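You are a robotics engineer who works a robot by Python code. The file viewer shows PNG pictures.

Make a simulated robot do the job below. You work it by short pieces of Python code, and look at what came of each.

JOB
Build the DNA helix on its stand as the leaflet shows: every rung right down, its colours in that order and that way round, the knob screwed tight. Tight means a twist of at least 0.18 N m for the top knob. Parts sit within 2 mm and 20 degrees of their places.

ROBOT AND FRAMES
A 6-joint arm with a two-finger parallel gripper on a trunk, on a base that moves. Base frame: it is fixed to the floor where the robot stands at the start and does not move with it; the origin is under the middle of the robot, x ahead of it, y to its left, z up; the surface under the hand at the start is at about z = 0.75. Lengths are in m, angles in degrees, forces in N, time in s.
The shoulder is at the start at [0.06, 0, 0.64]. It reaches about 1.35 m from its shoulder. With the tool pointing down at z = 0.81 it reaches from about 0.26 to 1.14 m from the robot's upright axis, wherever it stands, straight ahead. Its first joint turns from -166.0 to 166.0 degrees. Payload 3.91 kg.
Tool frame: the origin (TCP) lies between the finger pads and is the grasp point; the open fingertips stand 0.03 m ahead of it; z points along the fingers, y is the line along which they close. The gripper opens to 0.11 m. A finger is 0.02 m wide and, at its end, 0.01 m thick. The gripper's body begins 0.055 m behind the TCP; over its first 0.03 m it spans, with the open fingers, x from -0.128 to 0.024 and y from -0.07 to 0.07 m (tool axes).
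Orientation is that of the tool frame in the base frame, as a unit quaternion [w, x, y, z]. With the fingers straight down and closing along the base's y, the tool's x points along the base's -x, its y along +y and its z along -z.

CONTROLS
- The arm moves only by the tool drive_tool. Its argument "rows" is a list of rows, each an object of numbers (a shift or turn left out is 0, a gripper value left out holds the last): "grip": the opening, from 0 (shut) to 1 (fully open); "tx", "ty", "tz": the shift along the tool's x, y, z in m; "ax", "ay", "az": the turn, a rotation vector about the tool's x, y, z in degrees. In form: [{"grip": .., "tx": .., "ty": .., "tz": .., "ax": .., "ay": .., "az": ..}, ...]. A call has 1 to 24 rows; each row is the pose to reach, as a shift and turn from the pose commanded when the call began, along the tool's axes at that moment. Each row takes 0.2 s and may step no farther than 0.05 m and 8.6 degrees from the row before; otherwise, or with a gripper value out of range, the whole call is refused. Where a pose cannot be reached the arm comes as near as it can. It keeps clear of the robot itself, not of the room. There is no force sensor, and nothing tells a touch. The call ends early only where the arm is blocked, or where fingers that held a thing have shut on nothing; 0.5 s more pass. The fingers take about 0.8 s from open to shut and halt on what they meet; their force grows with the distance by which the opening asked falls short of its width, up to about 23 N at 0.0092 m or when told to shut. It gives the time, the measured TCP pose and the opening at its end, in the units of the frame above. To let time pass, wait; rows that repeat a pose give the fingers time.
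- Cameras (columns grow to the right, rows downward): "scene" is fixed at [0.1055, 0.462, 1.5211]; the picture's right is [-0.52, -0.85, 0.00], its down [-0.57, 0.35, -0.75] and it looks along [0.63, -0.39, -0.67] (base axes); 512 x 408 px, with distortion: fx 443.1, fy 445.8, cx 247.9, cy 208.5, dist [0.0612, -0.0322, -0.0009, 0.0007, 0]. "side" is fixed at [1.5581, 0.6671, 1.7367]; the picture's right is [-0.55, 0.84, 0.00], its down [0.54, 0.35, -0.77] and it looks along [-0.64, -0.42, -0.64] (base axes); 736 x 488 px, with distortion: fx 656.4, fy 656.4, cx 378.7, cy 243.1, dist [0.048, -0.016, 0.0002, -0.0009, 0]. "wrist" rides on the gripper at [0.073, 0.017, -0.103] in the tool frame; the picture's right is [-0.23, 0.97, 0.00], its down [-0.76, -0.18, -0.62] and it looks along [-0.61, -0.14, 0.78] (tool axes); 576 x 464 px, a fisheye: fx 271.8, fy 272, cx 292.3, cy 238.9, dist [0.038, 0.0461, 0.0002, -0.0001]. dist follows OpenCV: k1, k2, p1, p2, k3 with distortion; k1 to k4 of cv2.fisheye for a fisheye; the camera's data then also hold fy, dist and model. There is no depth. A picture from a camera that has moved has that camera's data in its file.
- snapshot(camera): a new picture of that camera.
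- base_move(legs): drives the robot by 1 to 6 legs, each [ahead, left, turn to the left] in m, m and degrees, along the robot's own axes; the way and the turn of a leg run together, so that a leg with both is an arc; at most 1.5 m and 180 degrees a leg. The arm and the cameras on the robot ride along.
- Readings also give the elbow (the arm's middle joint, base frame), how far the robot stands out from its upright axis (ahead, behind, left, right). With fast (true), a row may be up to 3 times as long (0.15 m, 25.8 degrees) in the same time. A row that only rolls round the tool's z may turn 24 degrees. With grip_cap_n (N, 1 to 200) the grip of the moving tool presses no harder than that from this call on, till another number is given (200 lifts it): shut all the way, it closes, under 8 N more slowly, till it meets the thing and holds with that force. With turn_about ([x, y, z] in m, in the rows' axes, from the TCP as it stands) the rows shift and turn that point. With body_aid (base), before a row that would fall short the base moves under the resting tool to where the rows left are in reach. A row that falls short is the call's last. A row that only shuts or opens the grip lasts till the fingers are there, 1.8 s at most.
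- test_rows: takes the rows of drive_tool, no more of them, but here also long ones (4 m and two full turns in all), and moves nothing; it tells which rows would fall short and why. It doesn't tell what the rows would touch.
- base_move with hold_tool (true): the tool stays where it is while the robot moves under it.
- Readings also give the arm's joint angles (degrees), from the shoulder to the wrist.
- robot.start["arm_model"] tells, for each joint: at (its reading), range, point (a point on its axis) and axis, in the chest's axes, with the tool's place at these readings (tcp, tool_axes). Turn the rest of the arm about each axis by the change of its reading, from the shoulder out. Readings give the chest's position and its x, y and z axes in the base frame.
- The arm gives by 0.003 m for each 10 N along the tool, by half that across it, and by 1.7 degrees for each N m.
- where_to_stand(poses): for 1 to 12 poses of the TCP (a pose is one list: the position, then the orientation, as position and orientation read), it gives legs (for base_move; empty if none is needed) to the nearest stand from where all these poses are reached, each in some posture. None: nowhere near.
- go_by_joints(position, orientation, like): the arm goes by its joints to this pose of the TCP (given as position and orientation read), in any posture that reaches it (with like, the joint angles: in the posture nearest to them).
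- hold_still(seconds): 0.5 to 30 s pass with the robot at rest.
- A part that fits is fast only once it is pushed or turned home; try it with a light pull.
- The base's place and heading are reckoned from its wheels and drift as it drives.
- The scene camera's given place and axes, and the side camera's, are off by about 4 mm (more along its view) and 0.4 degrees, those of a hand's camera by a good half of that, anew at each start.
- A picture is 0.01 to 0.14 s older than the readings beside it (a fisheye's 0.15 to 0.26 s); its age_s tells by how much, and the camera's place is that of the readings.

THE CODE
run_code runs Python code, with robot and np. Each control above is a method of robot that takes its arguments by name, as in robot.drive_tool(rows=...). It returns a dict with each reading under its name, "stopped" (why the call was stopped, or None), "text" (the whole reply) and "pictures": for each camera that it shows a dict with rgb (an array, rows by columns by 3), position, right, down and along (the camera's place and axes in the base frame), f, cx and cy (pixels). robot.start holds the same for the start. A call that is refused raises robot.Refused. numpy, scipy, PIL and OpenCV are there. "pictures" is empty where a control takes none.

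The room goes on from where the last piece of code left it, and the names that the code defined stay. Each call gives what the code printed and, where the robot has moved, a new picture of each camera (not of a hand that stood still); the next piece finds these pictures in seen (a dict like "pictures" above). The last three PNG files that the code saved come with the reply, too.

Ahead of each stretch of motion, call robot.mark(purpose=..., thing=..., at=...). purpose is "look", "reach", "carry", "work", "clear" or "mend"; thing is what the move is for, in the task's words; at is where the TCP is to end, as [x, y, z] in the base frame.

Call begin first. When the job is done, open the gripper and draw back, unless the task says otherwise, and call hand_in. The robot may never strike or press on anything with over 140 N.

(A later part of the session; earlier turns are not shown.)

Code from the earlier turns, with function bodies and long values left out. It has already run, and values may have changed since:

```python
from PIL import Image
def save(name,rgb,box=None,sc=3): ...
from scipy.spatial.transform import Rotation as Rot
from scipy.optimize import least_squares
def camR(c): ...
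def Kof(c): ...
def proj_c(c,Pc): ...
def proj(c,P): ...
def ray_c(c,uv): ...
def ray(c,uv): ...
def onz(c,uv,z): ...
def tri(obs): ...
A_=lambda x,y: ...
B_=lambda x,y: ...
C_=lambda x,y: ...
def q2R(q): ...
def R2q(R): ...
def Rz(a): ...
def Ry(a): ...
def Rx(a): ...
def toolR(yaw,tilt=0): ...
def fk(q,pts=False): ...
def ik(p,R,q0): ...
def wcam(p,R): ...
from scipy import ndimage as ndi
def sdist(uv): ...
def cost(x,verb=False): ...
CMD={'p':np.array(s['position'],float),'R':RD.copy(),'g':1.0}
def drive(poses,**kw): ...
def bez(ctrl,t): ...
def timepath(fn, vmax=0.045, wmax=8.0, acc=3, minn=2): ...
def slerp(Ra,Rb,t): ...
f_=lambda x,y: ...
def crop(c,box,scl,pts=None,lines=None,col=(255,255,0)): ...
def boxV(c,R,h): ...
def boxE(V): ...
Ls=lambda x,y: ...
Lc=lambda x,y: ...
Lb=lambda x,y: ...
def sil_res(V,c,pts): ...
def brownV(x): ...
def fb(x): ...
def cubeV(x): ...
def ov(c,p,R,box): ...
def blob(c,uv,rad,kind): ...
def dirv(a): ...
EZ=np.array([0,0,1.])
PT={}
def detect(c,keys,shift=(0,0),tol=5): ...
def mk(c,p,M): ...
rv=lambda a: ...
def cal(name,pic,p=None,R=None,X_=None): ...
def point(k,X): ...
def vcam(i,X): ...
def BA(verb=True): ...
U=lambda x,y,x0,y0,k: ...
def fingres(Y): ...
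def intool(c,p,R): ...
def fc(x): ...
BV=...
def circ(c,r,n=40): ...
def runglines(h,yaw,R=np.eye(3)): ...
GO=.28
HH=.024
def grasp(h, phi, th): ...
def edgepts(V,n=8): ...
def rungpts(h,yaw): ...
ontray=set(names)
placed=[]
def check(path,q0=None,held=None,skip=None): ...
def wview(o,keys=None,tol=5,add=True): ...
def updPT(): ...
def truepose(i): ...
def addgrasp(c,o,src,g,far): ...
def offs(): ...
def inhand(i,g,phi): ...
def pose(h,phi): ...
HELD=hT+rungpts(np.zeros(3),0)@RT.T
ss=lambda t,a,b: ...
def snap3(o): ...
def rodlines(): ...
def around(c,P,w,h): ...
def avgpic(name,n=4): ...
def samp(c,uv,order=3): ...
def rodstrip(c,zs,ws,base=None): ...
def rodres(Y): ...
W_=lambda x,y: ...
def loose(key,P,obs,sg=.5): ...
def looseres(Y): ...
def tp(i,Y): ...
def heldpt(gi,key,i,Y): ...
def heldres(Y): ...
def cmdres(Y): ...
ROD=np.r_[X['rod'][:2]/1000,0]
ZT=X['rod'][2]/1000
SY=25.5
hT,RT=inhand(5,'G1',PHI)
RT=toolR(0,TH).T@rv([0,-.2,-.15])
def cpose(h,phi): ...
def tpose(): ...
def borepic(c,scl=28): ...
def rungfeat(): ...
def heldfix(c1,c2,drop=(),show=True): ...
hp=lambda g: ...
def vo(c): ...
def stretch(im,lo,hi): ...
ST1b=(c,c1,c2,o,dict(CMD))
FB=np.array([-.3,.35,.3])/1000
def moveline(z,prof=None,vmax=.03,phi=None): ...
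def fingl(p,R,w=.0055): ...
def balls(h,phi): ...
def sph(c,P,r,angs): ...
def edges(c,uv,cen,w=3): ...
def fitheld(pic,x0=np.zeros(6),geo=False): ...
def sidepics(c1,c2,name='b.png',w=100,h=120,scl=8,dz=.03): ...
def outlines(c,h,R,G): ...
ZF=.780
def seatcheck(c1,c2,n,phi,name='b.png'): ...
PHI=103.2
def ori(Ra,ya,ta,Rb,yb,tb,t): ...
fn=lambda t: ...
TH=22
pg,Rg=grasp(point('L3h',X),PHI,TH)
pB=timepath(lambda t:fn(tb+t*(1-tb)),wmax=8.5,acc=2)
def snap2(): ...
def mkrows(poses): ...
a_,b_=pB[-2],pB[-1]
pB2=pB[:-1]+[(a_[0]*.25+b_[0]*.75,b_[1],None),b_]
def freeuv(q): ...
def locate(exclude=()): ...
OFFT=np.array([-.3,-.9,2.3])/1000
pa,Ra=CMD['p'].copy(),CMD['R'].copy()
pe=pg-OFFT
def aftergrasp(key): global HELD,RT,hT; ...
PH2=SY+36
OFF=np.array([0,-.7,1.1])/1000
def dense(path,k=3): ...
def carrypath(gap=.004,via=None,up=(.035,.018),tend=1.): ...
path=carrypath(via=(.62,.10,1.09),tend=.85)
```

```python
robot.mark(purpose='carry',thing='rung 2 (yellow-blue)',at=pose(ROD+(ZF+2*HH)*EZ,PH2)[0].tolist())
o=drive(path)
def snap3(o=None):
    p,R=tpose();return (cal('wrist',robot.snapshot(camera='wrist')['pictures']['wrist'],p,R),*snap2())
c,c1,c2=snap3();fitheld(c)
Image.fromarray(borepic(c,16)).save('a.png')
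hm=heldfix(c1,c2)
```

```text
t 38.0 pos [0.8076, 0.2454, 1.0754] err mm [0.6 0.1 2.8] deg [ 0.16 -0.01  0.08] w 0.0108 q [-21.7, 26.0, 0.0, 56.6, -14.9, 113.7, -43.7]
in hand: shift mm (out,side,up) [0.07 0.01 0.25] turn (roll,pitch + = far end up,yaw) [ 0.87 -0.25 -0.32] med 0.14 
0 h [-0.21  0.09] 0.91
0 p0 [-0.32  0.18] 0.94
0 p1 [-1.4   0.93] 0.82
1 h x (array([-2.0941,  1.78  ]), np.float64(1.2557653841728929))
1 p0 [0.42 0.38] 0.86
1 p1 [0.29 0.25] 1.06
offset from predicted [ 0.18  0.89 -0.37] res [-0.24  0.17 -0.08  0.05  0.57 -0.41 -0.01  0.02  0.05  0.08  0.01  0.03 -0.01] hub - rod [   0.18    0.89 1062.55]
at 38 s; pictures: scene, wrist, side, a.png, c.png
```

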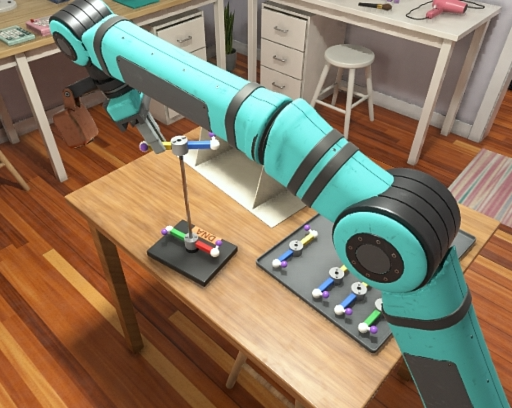

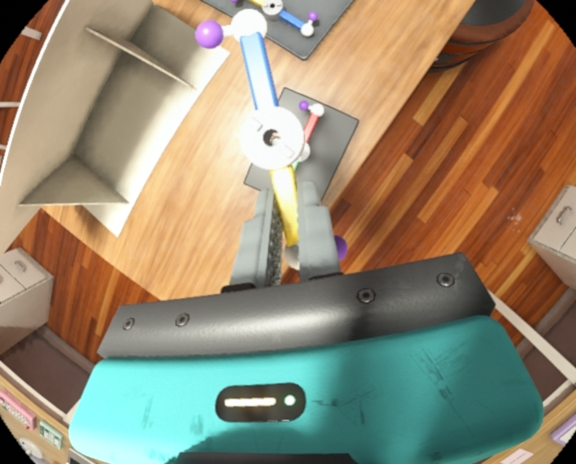

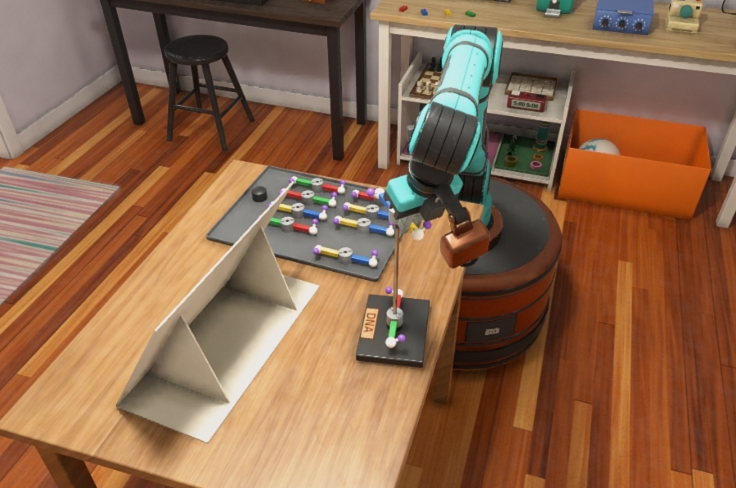

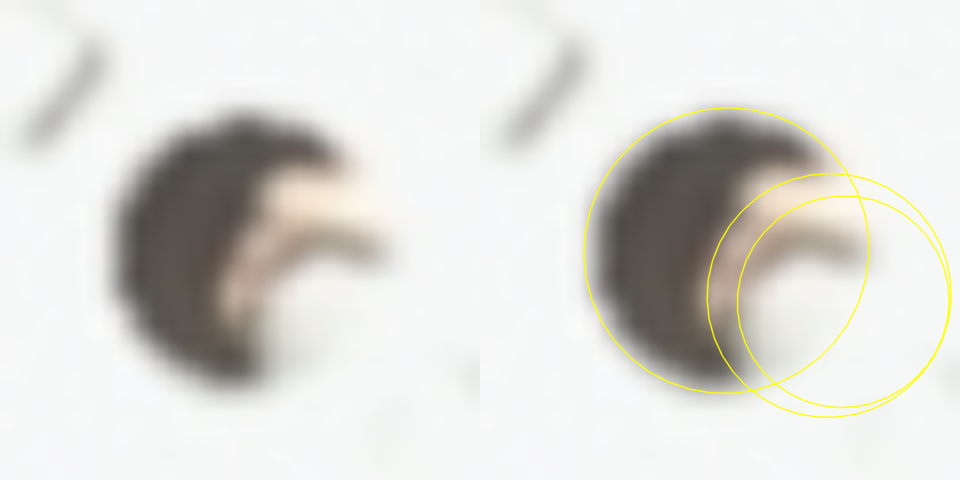

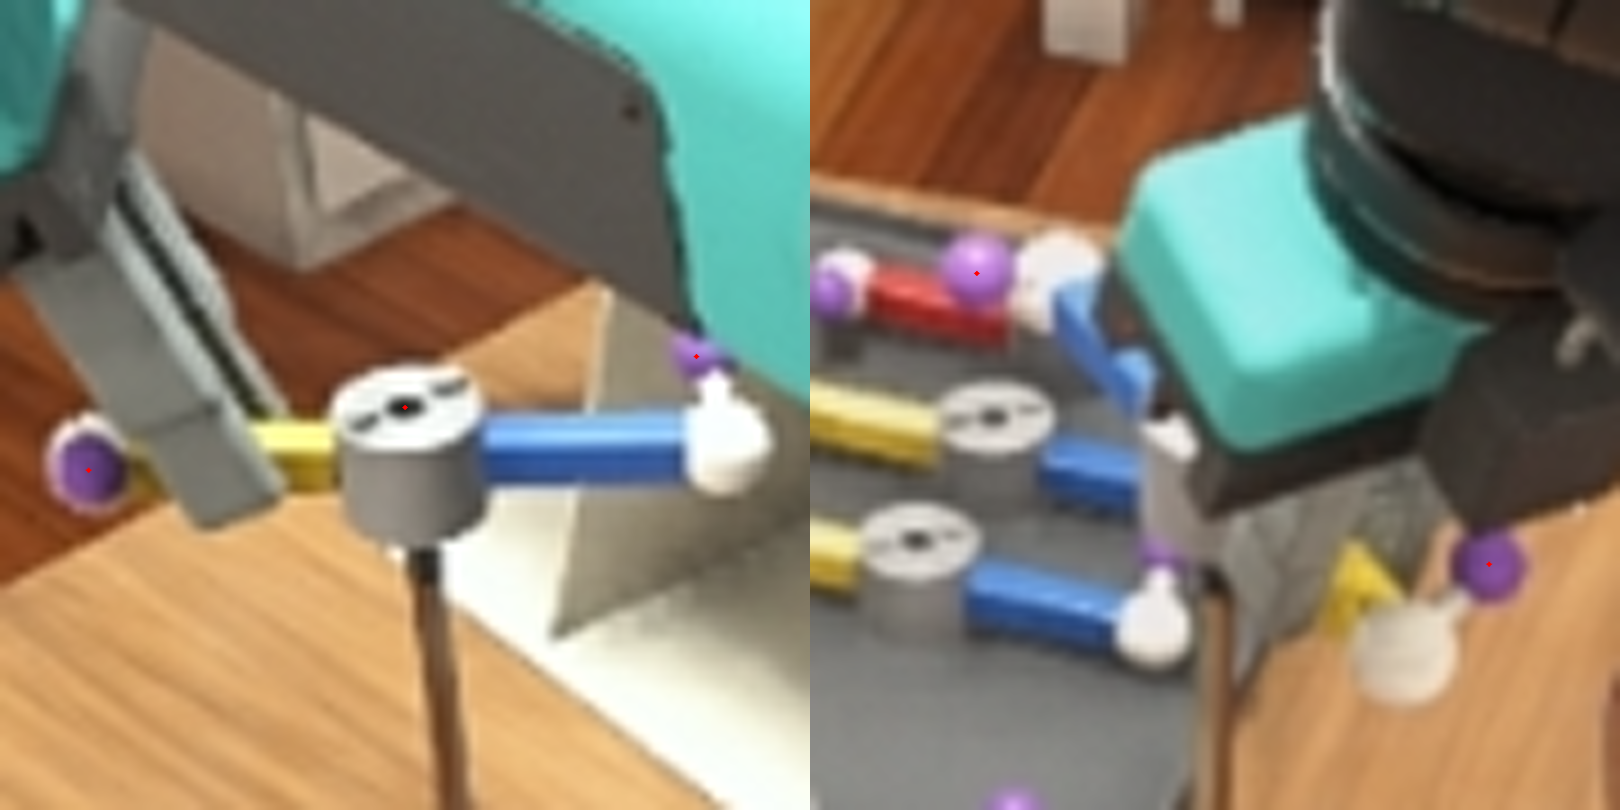

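```python
hm=heldfix(c1,c2,drop=[(0,'p1'),(1,'h')],show=False)
def applyfix(hm):
    global OFF
    p,R=tpose();d=hm-FB-(p+R@hT);d[2]=0;OFF=OFF+d;print('OFF',OFF*1000)
applyfix(hm)
def zrows(zs): return [(*cpose(ROD+z*EZ,PH2),None) for z in zs]
o=drive(zrows(ZT+HH+np.array([.002,-.001,-.005,-.011,-.017,-.02])))
c,c1,c2=snap3();x=fitheld(c)
Image.fromarray(borepic(c,16)).save('a.png')
```

```text
0 h [-0.21  0.09] 0.91
0 p0 [-0.32  0.18] 0.94
1 p0 [0.42 0.38] 0.86
1 p1 [0.29 0.25] 1.06
offset from predicted [ 0.07  0.59 -0.21] res [-0.08  0.07  0.01 -0.01 -0.08 -0.08 -0.02 -0.02  0.    0.02 -0.01] hub - rod [   0.07    0.59 1062.72]
OFF [ 0.3739 -0.4638  1.1   ]
t 39.6 pos [0.8077, 0.2454, 1.0509] err mm [1.1 0.3 2.3] deg [0.27 0.03 0.01] w 0.0108 q [-21.7, 25.4, 0.0, 59.9, -14.6, 111.0, -43.0]
in hand: shift mm (out,side,up) [0.16 0.07 0.53] turn (roll,pitch + = far end up,yaw) [ 0.87 -0.29 -0.39] med 0.14
at 40 s; pictures: scene, wrist, side, a.png
```

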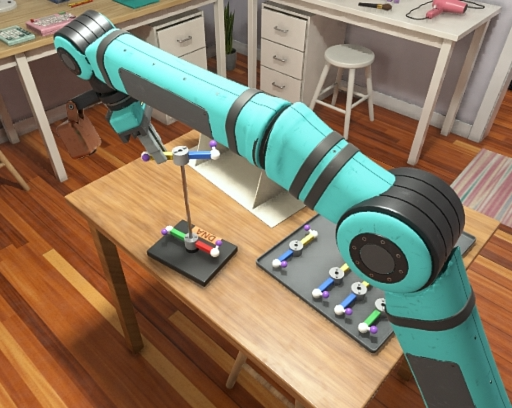

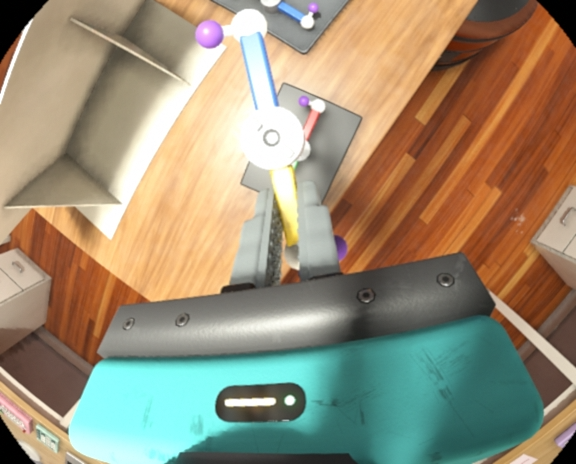

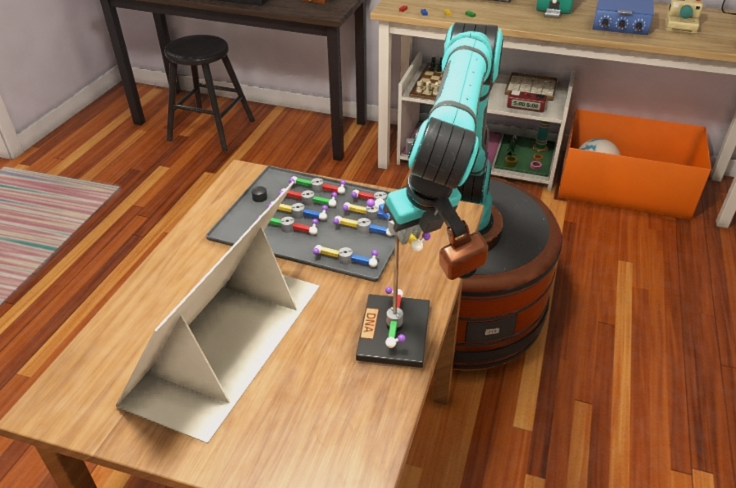

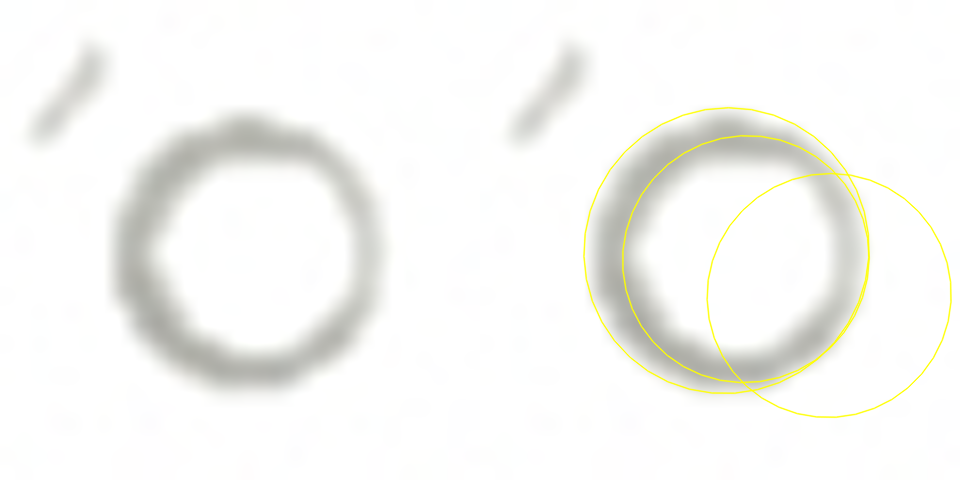

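```python
def outlines(c,h,R,G):
    f=rungfeat();L=[]
    P=h+R@f['p1'];L.append((sph(c,P,G['rp'],np.arange(30,320,10)),P))
    P=h+R@np.array([-G['wr'],0,G['wz']]);L.append((sph(c,P,G['rw'],np.arange(200,380,8)),P))
    L.append((h+np.array([G['rh']*dirv(a) for a in np.arange(-70,192,5)])@R.T,h))
    P=h+R@f['p0'];L.append((sph(c,P,G['rp'],np.arange(-60,50,10)),P))
    return L
OFF[2]=.002
o=drive(moveline(ZF+2*HH+.008,vmax=.032))
c,c1,c2=snap3();x=fitheld(c)
sidepics(c1,c2,dz=.08,w=130,h=160,scl=5)
```

```text
t 41.7 pos [0.8084, 0.2448, 0.8473] err mm [ 1.8 -0.3  2.5] deg [-0.   -0.08  0.37] w 0.0108 q [-21.8, 25.9, 0.0, 80.6, -13.8, 90.4, -37.9]
in hand: shift mm (out,side,up) [0.09 0.11 0.43] turn (roll,pitch + = far end up,yaw) [ 1.26 -0.4  -0.38] med 0.15
at 42 s; pictures: scene, wrist, side, b.png
```

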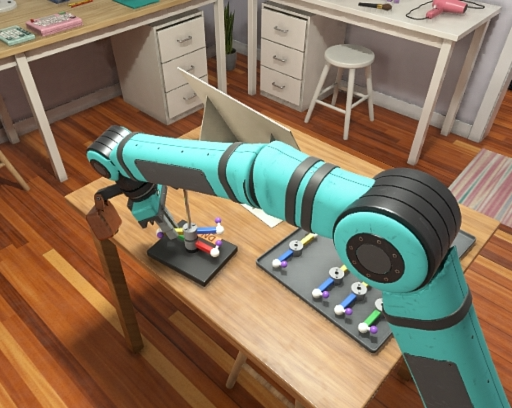

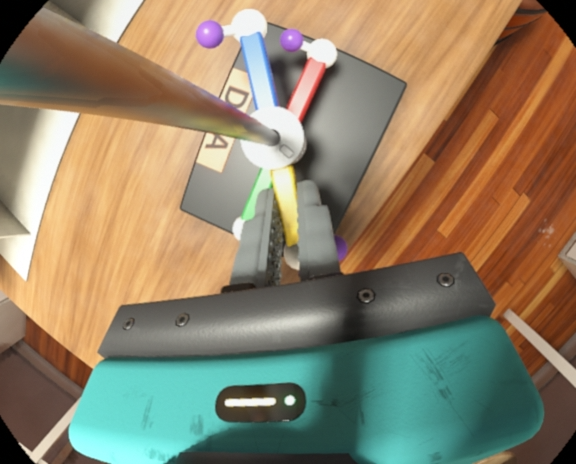

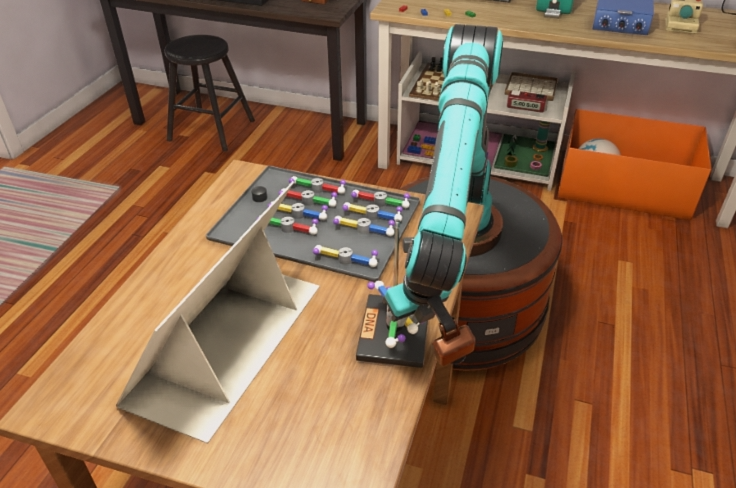

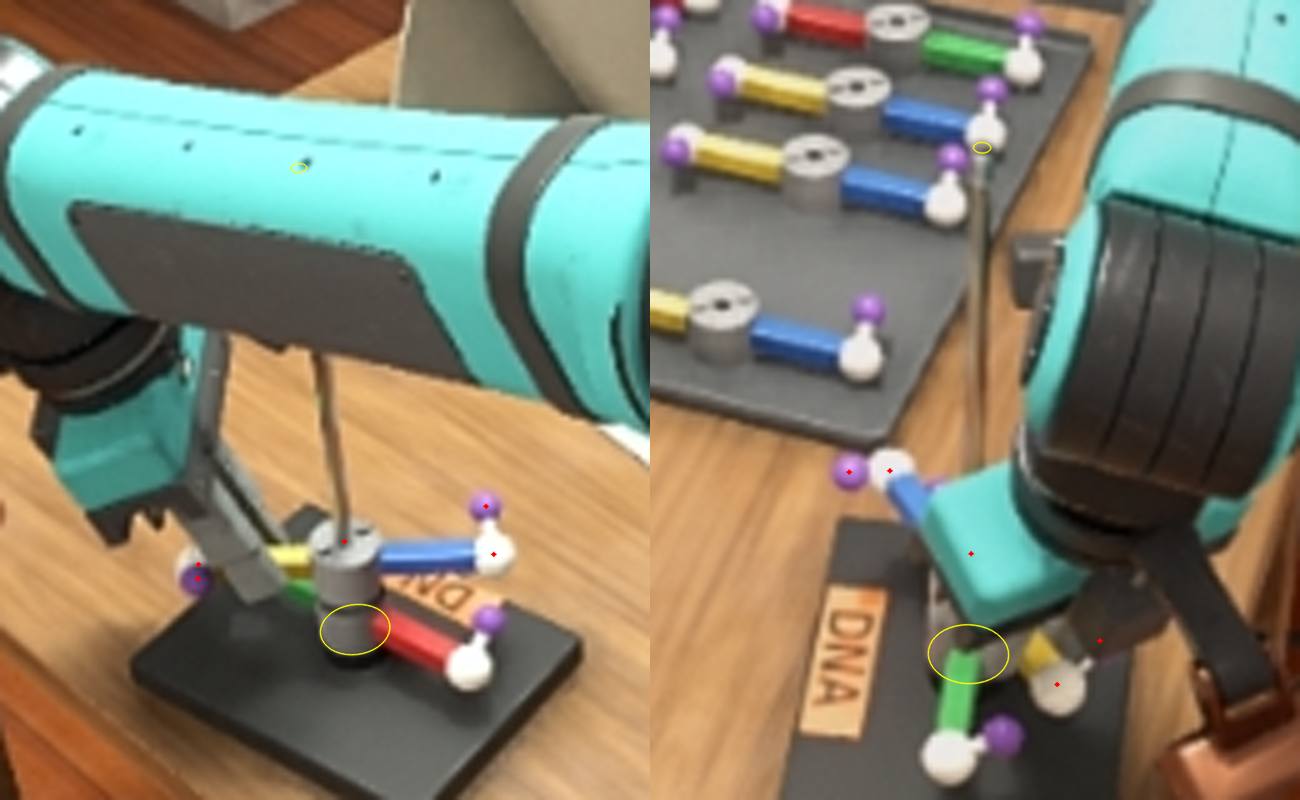

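```python
z=ZF+2*HH
robot.mark(purpose='work',thing='rung 2 (yellow-blue)',at=pose(ROD+z*EZ,PH2)[0].tolist())
o=drive(zrows(z+np.array([.004,.001,-.001])))
c,c1,c2=snap3();x=fitheld(c);seatcheck(c1,c2,2,PH2)
placed.append((ROD+z*EZ,PH2))
def nextpath(key,phi,th,via,back=.09):
    pg,Rg=grasp(PT[key+'h'],phi,th);pe=pg-OFFT;pa,Ra=CMD['p'].copy(),CMD['R'].copy()
    pa=pa+.001*EZ;pm=pe+.03*EZ
    P=timepath(lambda t:(bez([pa,pa-back*Ra[:,2]]+[np.array(v) for v in via]+[pm+.10*EZ,pm],t),ori(Ra,PH2,TH,Rg,phi,th,ss(t,.1,.88)),None),acc=3)
    return [(pa,Ra,GO)]+P+[(pe+d*EZ,Rg,None) for d in(.016,.005,0)]+[(pe,Rg,0.)],pg
AG=.036;OFFT=np.array([-.2,-.7,2.3])/1000
path,pg=nextpath('R3',103.2,23,[(.80,.42,.98),(.58,.30,.97),(.61,.0,.95)],back=.11);check(dense(path),skip='R3');print(len(path),robot.test_rows(rows=mkrows(path[:24]))['text'])
print(np.array([p for p,R,g in path]))
```

```text
t 42.6 pos [0.8077, 0.2461, 0.8399] err mm [1.1 1.  4.1] deg [-0.18 -0.06  0.28] w 0.0108 q [-21.8, 26.1, 0.0, 81.0, -13.9, 89.9, -37.7]
in hand: shift mm (out,side,up) [ 0.08  0.11 -0.17] turn (roll,pitch + = far end up,yaw) [ 0.63  0.03 -0.37] med 0.13 
  ball 0 cam 0 [-0.1   0.62] size 1.0 px per mm up [-0.06 -0.32]
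  ball 1 cam 0 [-0.22 -0.14] size 0.88 px per mm up [-0.02 -0.32]
  ball 1 cam 1 [ 0.53 -0.38] size 0.95 px per mm up [-0.   -0.36]
ball 1 off mm [-0.5  0.9  1.2]
n 69 close: {('hand', 'rod'): (0.013, 2), ('hand', 'tray'): (0.009, 65), ('arm', 'rod'): (0.031, 0), ('tip', 'rod'): (0.027, 2), ('tip', 'tray'): (0.043, 61), ('tip', 'helix'): (-0.01, 3)} qmin [-28.  -3.   0.  73. -28.  53. -96.] qmax [  6.  27.   0. 120. -13.  99. -37.] dq 2.0
23 every row is in reach
[[ 0.8066  0.2451  0.8368]
 [ 0.8088  0.2505  0.8499]
 [ 0.8107  0.265   0.8747]
 [ 0.8031  0.2905  0.9083]
 [ 0.7762  0.307   0.9363]
 [ 0.7383  0.2957  0.9512]
 [ 0.707   0.2666  0.956 ]
 [ 0.6831  0.2308  0.9563]
 [ 0.6646  0.1918  0.954 ]
 [ 0.6506  0.1512  0.95  ]
 [ 0.6402  0.1097  0.9446]
 [ 0.6329  0.0677  0.9376]
 [ 0.6284  0.0256  0.929 ]
 [ 0.6264 -0.0161  0.9182]
 [ 0.6267 -0.0569  0.9042]
 [ 0.6291 -0.0954  0.8849]
 [ 0.6326 -0.1268  0.8559]
 [ 0.6342 -0.1378  0.8296]
 [ 0.6345 -0.1391  0.8153]
 [ 0.6345 -0.1391  0.8013]
 [ 0.6345 -0.1391  0.7903]
 [ 0.6345 -0.1391  0.7853]
 [ 0.6345 -0.1391  0.7853]]
at 43 s; pictures: scene, wrist, side, b.png
```

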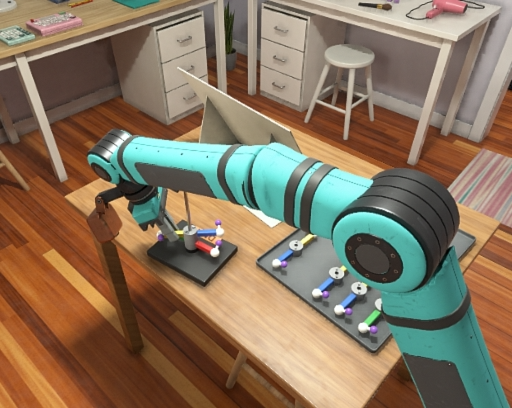

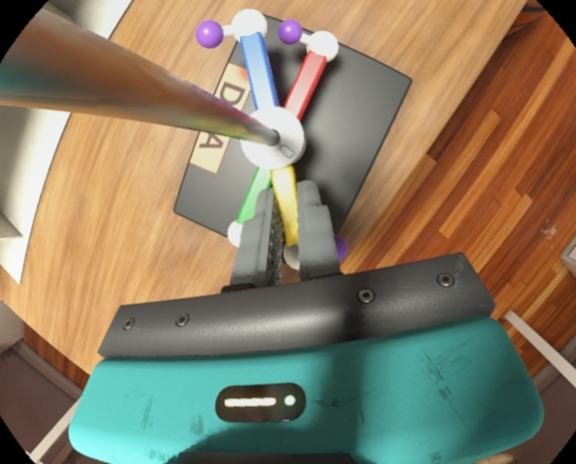

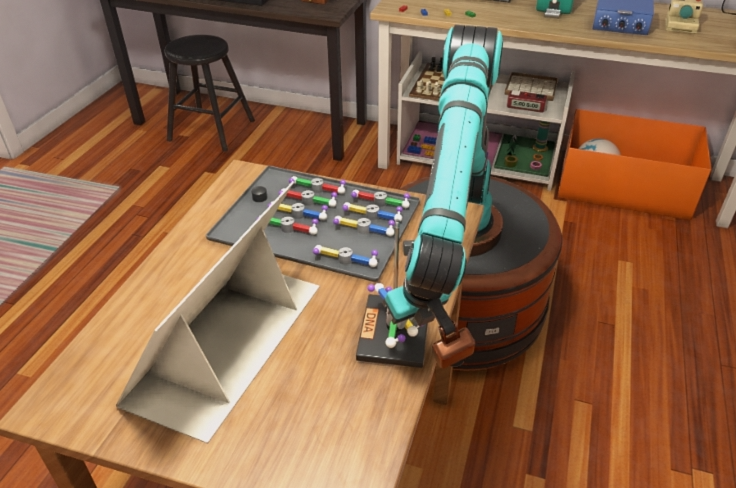

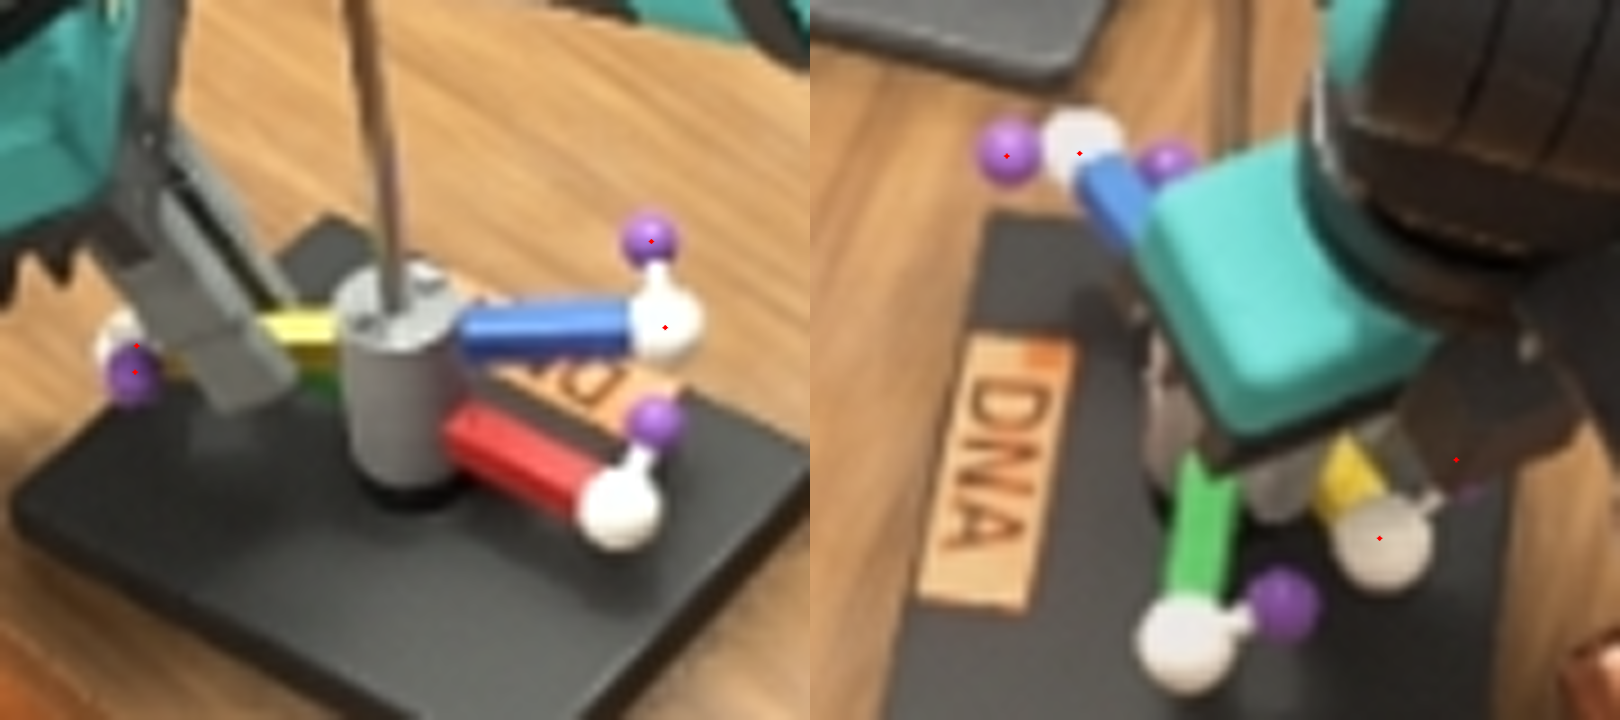

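```python
p,R=tpose();Bw=p+BV@R.T
ims=[crop(k,around(k,Bw.mean(0),70,70),11,pts=proj(k,Bw)) for k in(c1,c2)]
Image.fromarray(np.hstack(ims)).save('a.png')
pg_,Rg_=grasp(PT['R3h'],103.2,23);Bw=pg_+BV@Rg_.T
print(((Bw-PT['L3h'])@Rz(103.2))*1000)
```

```text
[[  9.3032  -8.436    0.4662]
 [ 12.4026  49.564   15.4459]
 [-18.5038  50.564   29.6513]
 [-24.6165  -8.436   12.6915]
 [ 30.6016  34.564   68.5571]
 [ 26.5816 -22.436   53.9681]
 [  3.2504  21.564    4.1218]]
at 43 s; pictures: a.png
```

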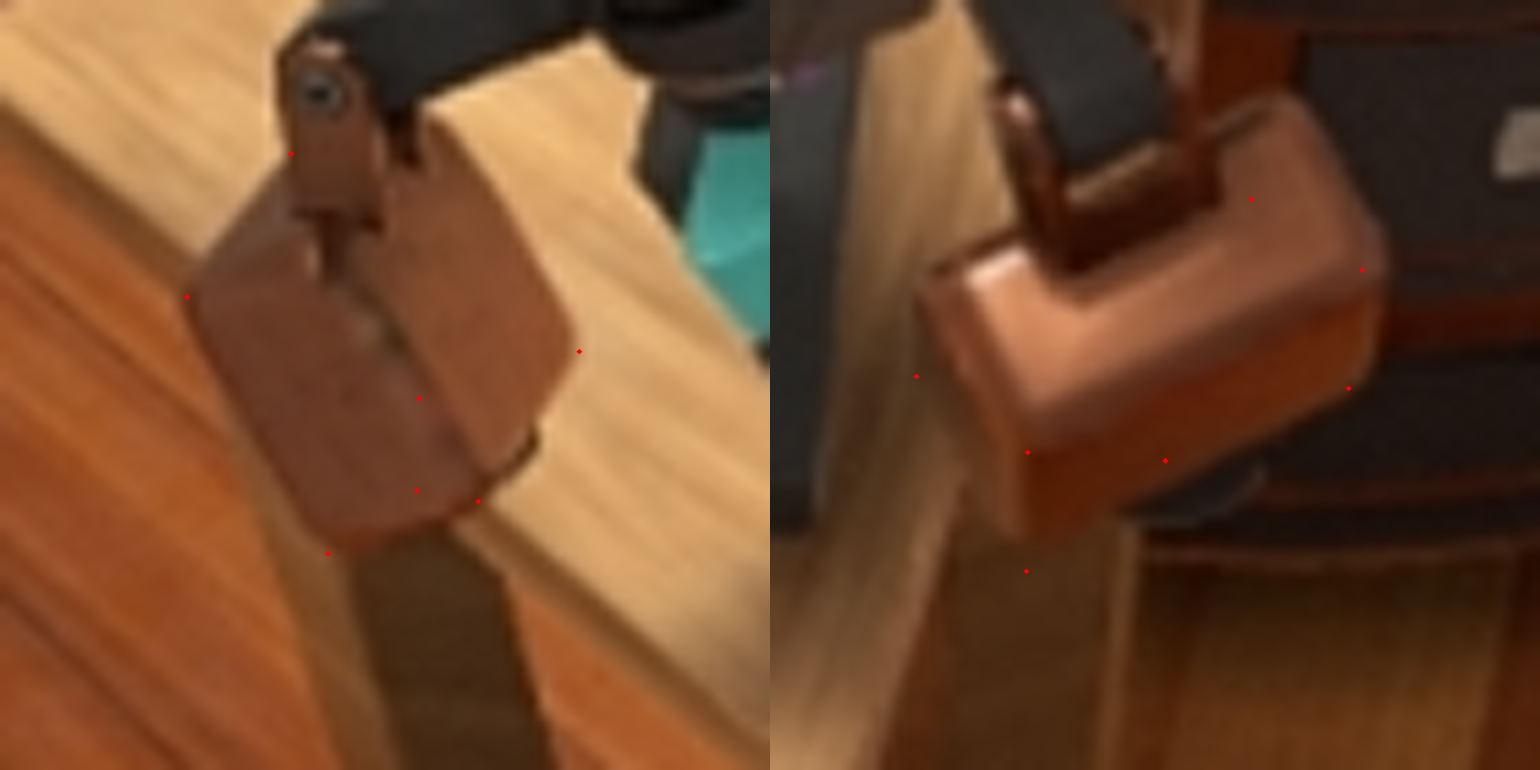

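```python
NAME={1:'rung 1 (green-red)',2:'rung 2 (yellow-blue)',3:'rung 3 (red-green)',4:'rung 4 (blue-yellow)',5:'rung 5 (blue-yellow)',6:'rung 6 (green-red)',7:'rung 7 (red-green)',8:'rung 8 (yellow-blue)',9:'rung 9 (yellow-blue)',10:'rung 10 (green-red)'}
def gonext(n,key,phi,th,path,pg):
    global PHI,TH
    robot.mark(purpose='clear',thing=NAME[n-1],at=path[0][0].tolist());drive(path[:1])
    robot.mark(purpose='reach',thing=NAME[n],at=pg.tolist());o=drive(path[1:])
    seatcheck(*snap2(),n-1,PH2)
    PHI=phi;TH=th;aftergrasp(key)
gonext(3,'R3',103.2,23,path,pg)
PH2=SY+72;OFF=np.array([.3,-.5,1.])/1000
path=carrypath(via=(.60,.02,1.10),up=(.045,.022),tend=.85);check(dense(path),held=HELD);print(robot.test_rows(rows=mkrows(path))['text']);print(np.array([p+R@hT-ROD-(ZT+HH)*EZ for p,R,g in path[-7:]]))
```

```text
t 43.3 pos [0.8061, 0.2459, 0.8378] err mm [-0.5  0.8  1. ] deg [-0.29  0.14  0.26] w 0.031 q [-21.8, 26.2, 0.0, 81.1, -13.9, 89.9, -37.5]
t 49.0 pos [0.6341, -0.1393, 0.787] err mm [-0.4 -0.2  1.7] deg [-0.18  0.12 -0.3 ] w 0.0112 q [6.2, 2.4, 0.0, 119.8, -27.5, 53.2, -93.4]
  ball 0 cam 0 [-0.3  -0.19] size 1.02 px per mm up [-0.06 -0.32]
  ball 0 cam 1 [-0.04  0.16] size 1.19 px per mm up [ 0.02 -0.37]
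ball 0 off mm [0.6 0.3 0.3]
  ball 1 cam 0 [-0.28 -0.01] size 0.88 px per mm up [-0.02 -0.32]
  ball 1 cam 1 [ 0.6  -0.19] size 0.94 px per mm up [-0.   -0.36]
ball 1 off mm [-0.5  1.   0.8]
5 features; true-cmd [-0.22 -1.25  1.67] [-0.12  0.01 -0.23] rms px 0.14
in hand: shift mm (out,side,up) [-0.12  0.1   0.35] turn (roll,pitch + = far end up,yaw) [ 0.18  0.1  -0.05] med 0.13 
hub in tool, from nominal mm [ 0.2875 -0.2265  0.5438] [-0.0326 -0.1137  0.1843]
n 51 close: {('hand', 'tray'): (0.012, 0), ('tip', 'rod'): (0.03, 49), ('tip', 'tray'): (0.043, 2), ('held', 'rod'): (0.016, 50), ('held', 'tray'): (0.027, 0)} qmin [-25.  -3.   0.  67. -27.  53. -96.] qmax [  6.  19.   0. 120. -22. 101. -75.] dq 2.0
every row is in reach
[[-0.0782 -0.1178  0.0068]
 [-0.0576 -0.0801  0.0186]
 [-0.034  -0.043   0.025 ]
 [-0.0143 -0.0162  0.0236]
 [-0.0018 -0.0012  0.0138]
 [-0.0006  0.0001  0.0057]
 [-0.0002  0.0005  0.003 ]]
at 49 s; pictures: scene, wrist, side, b.png
```

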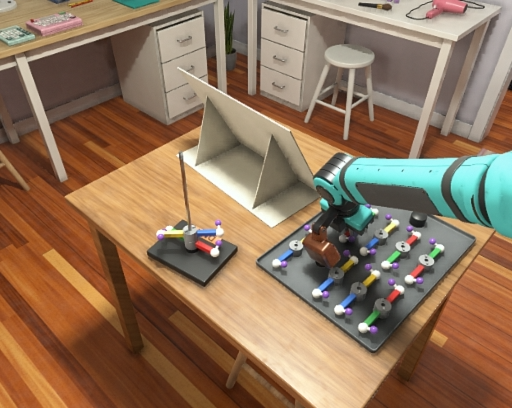

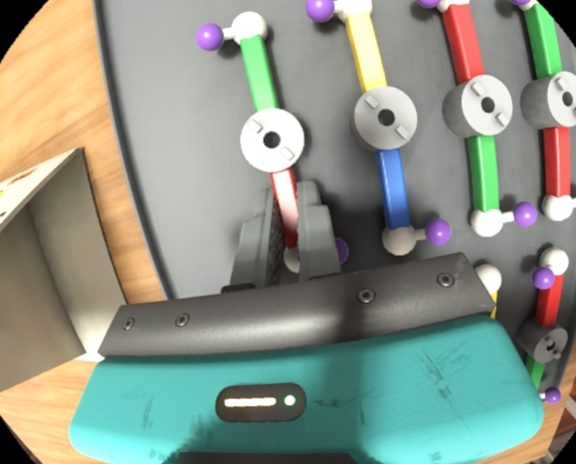

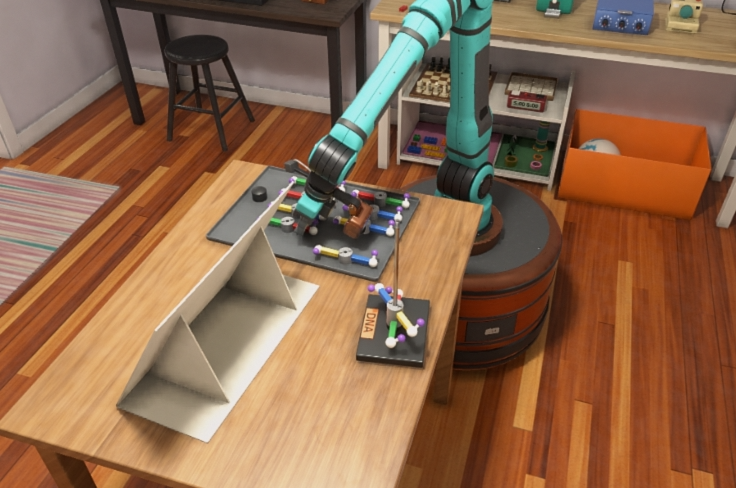

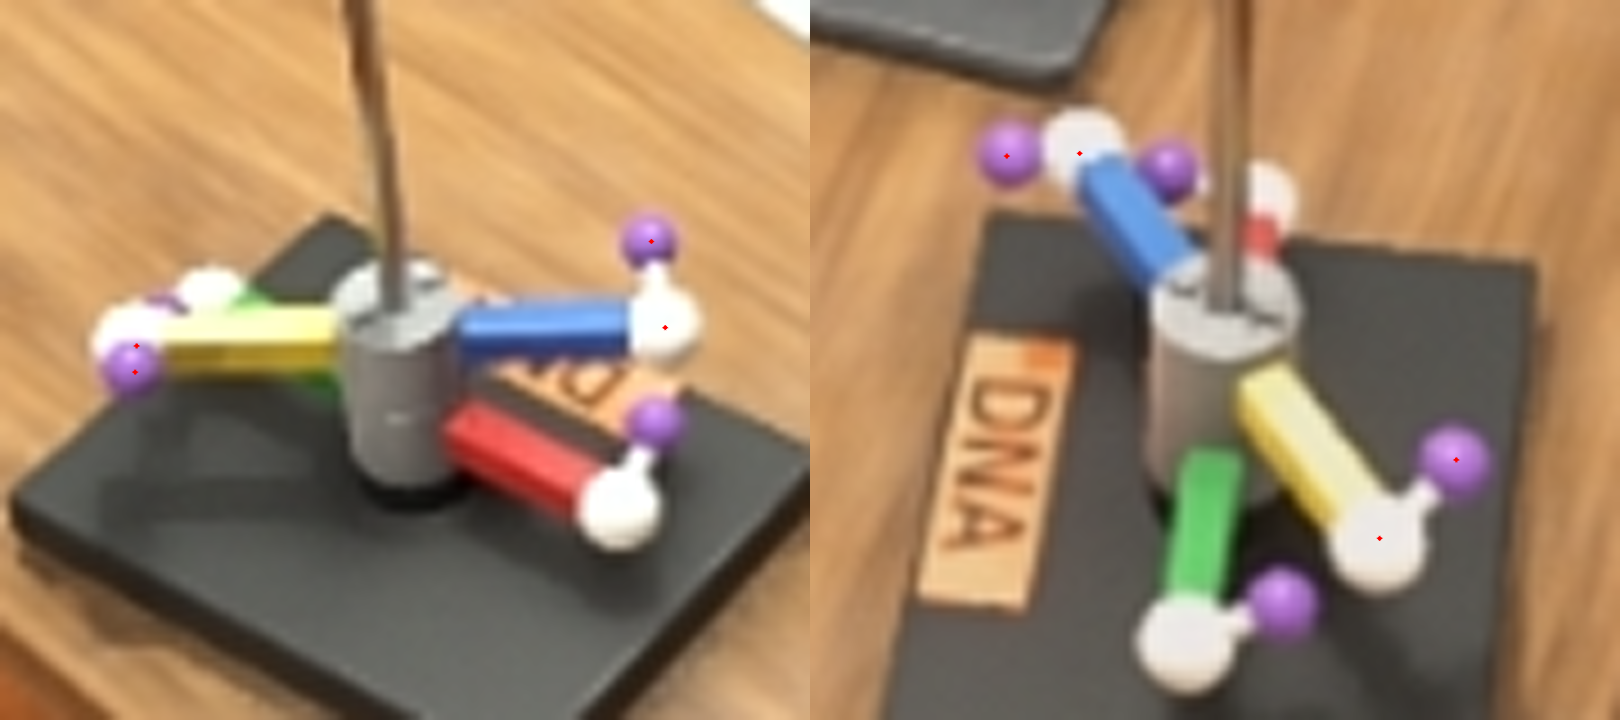

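```python
def docarry(n,path,drop=()):
    global c,c1,c2,hm
    robot.mark(purpose='carry',thing=NAME[n],at=pose(ROD+(ZF+n*HH)*EZ,PH2)[0].tolist())
    drive(path);c,c1,c2=snap3();fitheld(c)
    Image.fromarray(borepic(c,12)).save('a.png');hm=heldfix(c1,c2,drop)
docarry(3,path)
```

```text
t 53.4 pos [0.7789, 0.2496, 1.0731] err mm [0.2 0.3 1.4] deg [-0.15 -0.08 -0.22] w 0.0112 q [-25.0, 18.6, 0.0, 67.9, -22.5, 99.8, -74.9]
in hand: shift mm (out,side,up) [ 0.04 -0.03  0.62] turn (roll,pitch + = far end up,yaw) [ 0.52 -0.06 -0.36] med 0.17 
0 h [ 0.17 -0.97] 0.98
0 p0 [-0.61 -0.4 ] 0.94
0 p1 x None
1 h [ 0.43 -0.28] 0.82
1 p0 x None
1 p1 [-0.27 -1.71] 1.02
offset from predicted [-0.11  0.18  1.65] res [-0.33  0.28  0.24 -0.18 -0.28 -0.49  0.23  0.56 -0.    0.01  0.05] hub - rod [  -0.11    0.18 1064.57]
at 53 s; pictures: scene, wrist, side, a.png, c.png
```

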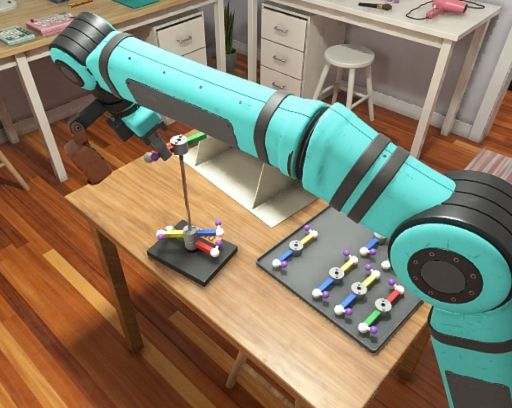

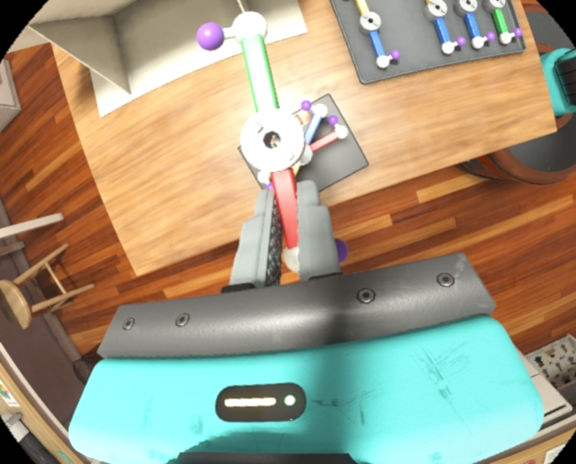

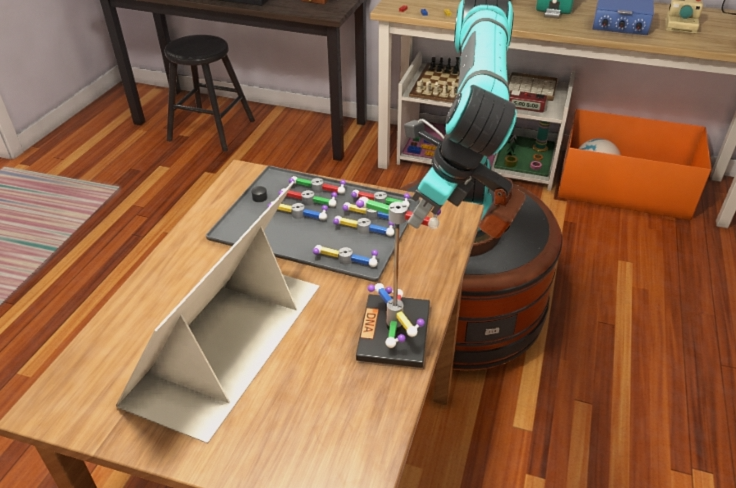

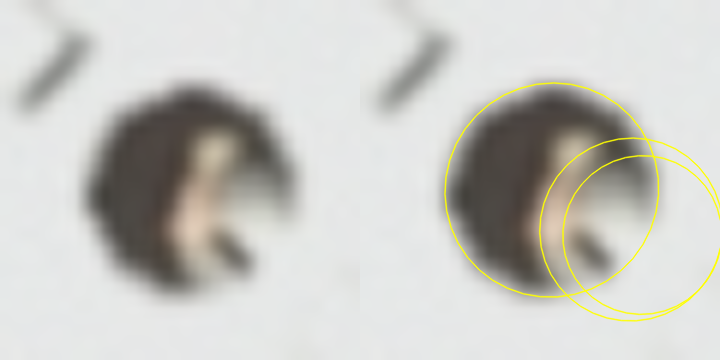

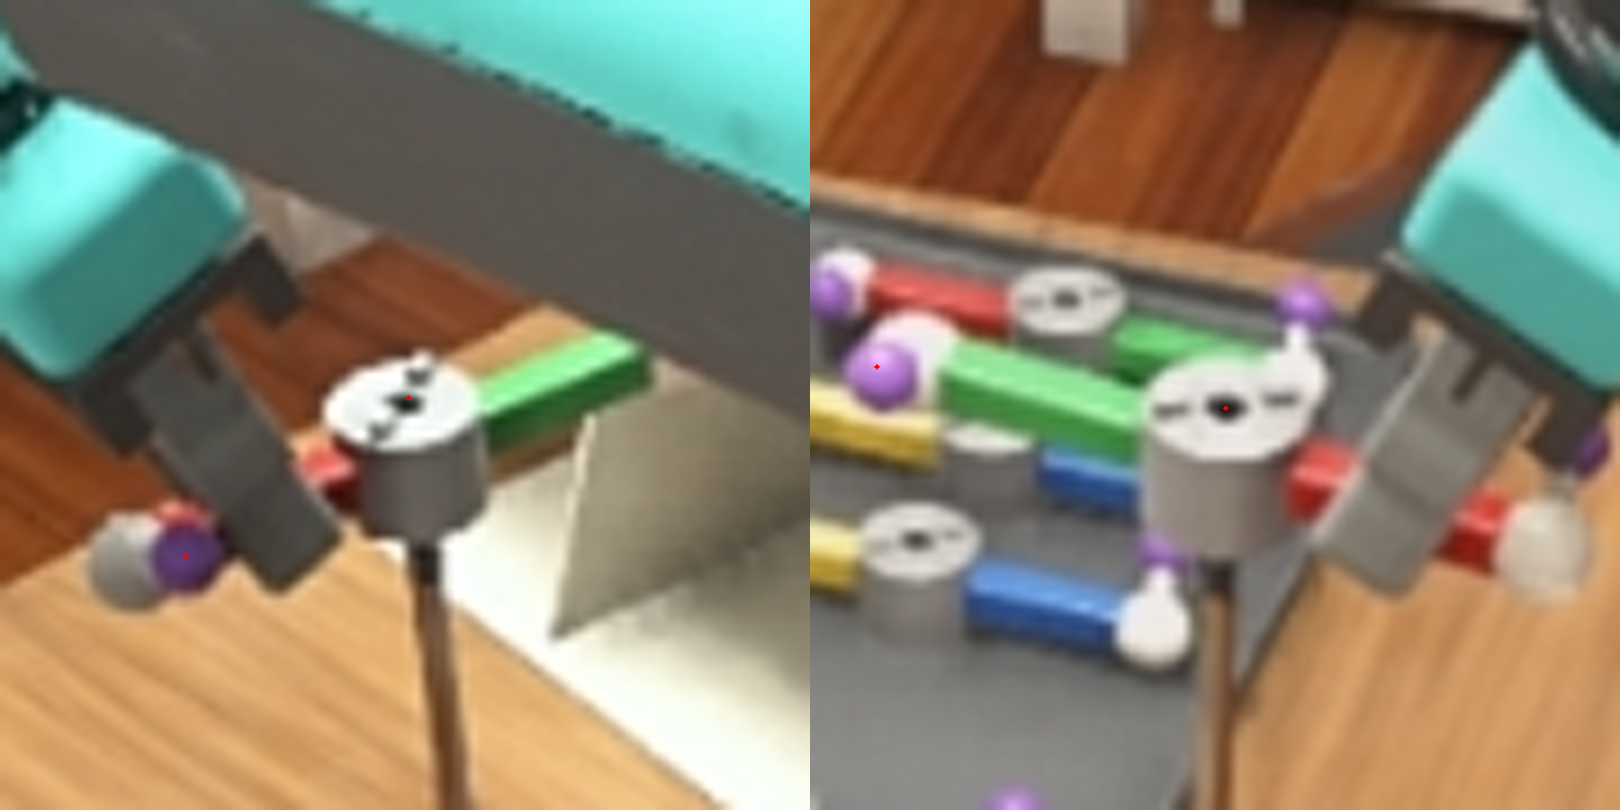

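```python
def bore(k,h):
    g=np.arange(-.006,.00601,.0002);Xg,Yg=np.meshgrid(g,g);cen=h.copy()
    for it in range(4):
        P=cen+np.stack([Xg,Yg,0*Xg],-1);I=samp(k,proj(k,P.reshape(-1,3))).mean(-1).reshape(Xg.shape);m=np.hypot(Xg,Yg)<.0055
        lo=I[m].min();hi=np.percentile(I,90)
        if lo>.55*hi or hi<110:return None
        w=np.clip(.5-(I-lo)/(hi-lo),0,.35)*m;lab,_=ndi.label(w>0);w=w*(lab==lab.ravel()[np.where(m,I,999).argmin()])
        cen=cen+np.array([(w*Xg).sum(),(w*Yg).sum(),0])/w.sum()
    return proj(k,cen)[0],1
def heldfix(c1,c2,drop=(),show=True,at=None):
    p,R=tpose();h,Rr=(p+R@hT,R@RT) if at is None else at;ob=[];pts=[[],[]];txt=''
    for j,k in enumerate((c1,c2)):
        for key,f in rungfeat().items():
            if (j,key) in drop:continue
            P=h+Rr@f;rad=.007/np.linalg.norm(P-k['position'])*k['f'];u0=proj(k,P)[0];b=bore(k,P) if key=='h' else blob(k,u0,rad,'p')
            if b is None or np.linalg.norm(b[0]-u0)>2.5 or (key[0]=='p' and not .83<b[1]/rad<1.25):txt+=f'{j}{key} x; ';continue
            txt+=f'{j}{key} {(b[0]-u0).round(2)}; ';ob.append((k,P,b[0],1 if key=='h' else (.5,.25)[j]));pts[j].append(b[0])
    r=least_squares(lambda d:np.concatenate([(proj(k,P+d/1000)[0]-uv)*w for k,P,uv,w in ob]+[d*.03]),np.zeros(3),loss='soft_l1',f_scale=.1)
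    hm=h+r.x/1000;print(txt,'\n offset',r.x.round(2),'max res',np.abs(r.fun).max().round(2),'hub - rod, bias taken off',((hm-ROD-FB)*1000).round(2))
    if show:Image.fromarray(np.hstack([crop(k,around(k,h,90,56),8,pts=pt or None) for k,pt in zip((c1,c2),pts)])).save('c.png')
    return hm
heldfix(ST1b[1],ST1b[2],at=(ROD+np.array([-.5,.15,1060.2])/1000,Rz(SY-180.3)),show=False)
hm=heldfix(c1,c2)
```

```text
0h [-0.11 -0.  ]; 0p0 [-0.03 -0.05]; 0p1 [-0.48 -0.02]; 1h [ 0.29 -0.21]; 1p0 x; 1p1 [ 0.21 -0.36];  
 offset [-0.36  0.37  0.38] max res 0.17 hub - rod, bias taken off [  -0.56    0.17 1060.28]
0h [-0.1  -0.29]; 0p0 [-0.61 -0.4 ]; 0p1 x; 1h [ 0.43 -0.26]; 1p0 x; 1p1 [-0.27 -1.71];  
 offset [-0.16  0.58  0.87] max res 0.34 hub - rod, bias taken off [   0.14    0.23 1063.49]
at 53 s; pictures: c.png
```

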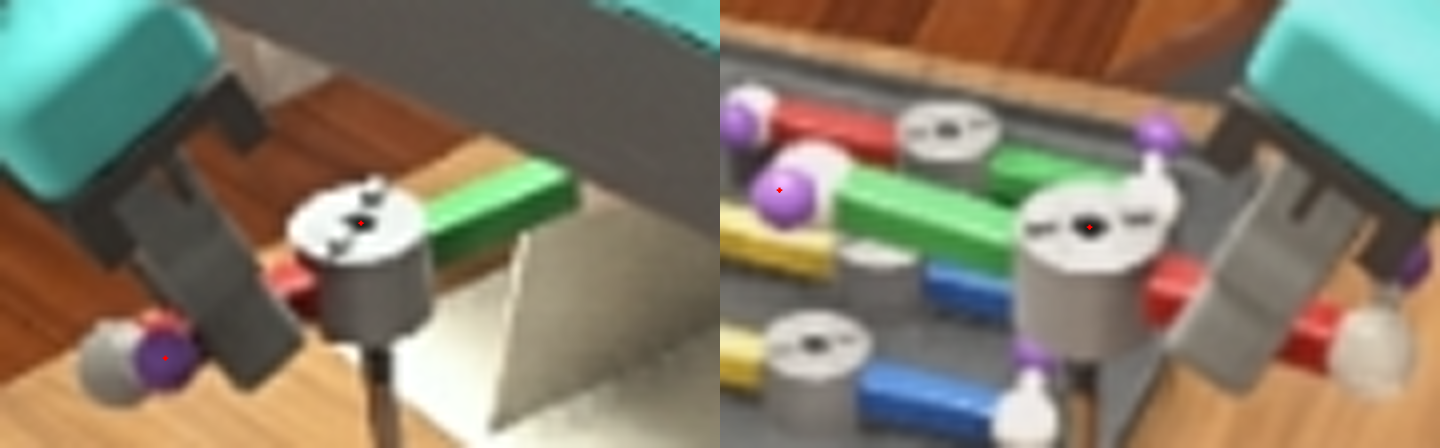

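```python
def downrows(n,stop=.007):
    z=ZF+n*HH;z0=ZT+HH;zs=list(z0+np.array([.002,-.001,-.005,-.013]))
    D=zs[-1]-(z+stop);k=1
    while True:
        w=np.array([min(1,(i+1.5)/3,(k-i)/3) for i in range(k)])
        if w.sum()*.034>=D:break
        k+=1
    zs+=list(zs[-1]-np.cumsum(w)/w.sum()*D)
    return np.array(zs)
def zrows(zs): return [(*cpose(ROD+(z-.001*np.clip((1.06-z)/.22,0,1))*EZ,PH2),None) for z in zs]
def dodown(n):
    global c,c1,c2
    applyfix(hm);z=ZF+n*HH
    drive(zrows(downrows(n)));c,c1,c2=snap3();x=fitheld(c)
    if abs(x[2])>2 or abs(x[4])>1.5:
        print('SHIFTED');sidepics(c1,c2,dz=0,w=90,h=80,scl=8);return False
    robot.mark(purpose='work',thing=NAME[n],at=pose(ROD+z*EZ,PH2)[0].tolist())
    drive(zrows(z+np.array([.003,.0005,-.001])));c,c1,c2=snap3();fitheld(c);seatcheck(c1,c2,n,PH2);placed.append((ROD+z*EZ,PH2));return True
dodown(3)
```

```text
OFF [ 0.443  -0.2699  1.    ]
STOPPED time: 56.0
position: [0.7791, 0.2491, 1.0107]
orientation: [0.126, 0.734, -0.651, 0.149]
gripper_width: 0.0114
joint angles: [-24.8, 17.9, 0.0, 75.4, -21.5, 93.0, -72.0]
elbow: [0.2629, 0.096, 1.1887]
joints allow a turn about the tool's z of: [240.0, -100.0]
robot x, y, heading: [0.0011, 0.0009, 0.1]
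stands out: [0.834, 0.305, 0.407, 0.305]
chest position: [0.0625, 0.0002, 0.6396]
chest axes: [[1.0, 0.0, -0.0036], [0.0, 1.0, -0.001], [0.0036, 0.001, 1.0]]
stopped in row 9: the arm was blocked; the commanded pose is now the measured one
Traceback (most recent call last):
  File "code49", line 20, in <module>
    dodown(3)
    ~~~~~~^^^
  File "code49", line 15, in dodown
    drive(zrows(downrows(n)));c,c1,c2=snap3();x=fitheld(c)
    ~~~~~^^^^^^^^^^^^^^^^^^^^
  File "code5", line 19, in drive
    print('STOPPED',out['text']);LOG.append((None,out));raise RuntimeError('stopped')
                                                        ^^^^^^^^^^^^^^^^^^^^^^^^^^^^^
RuntimeError: stopped
at 56 s; pictures: scene, wrist, side
```

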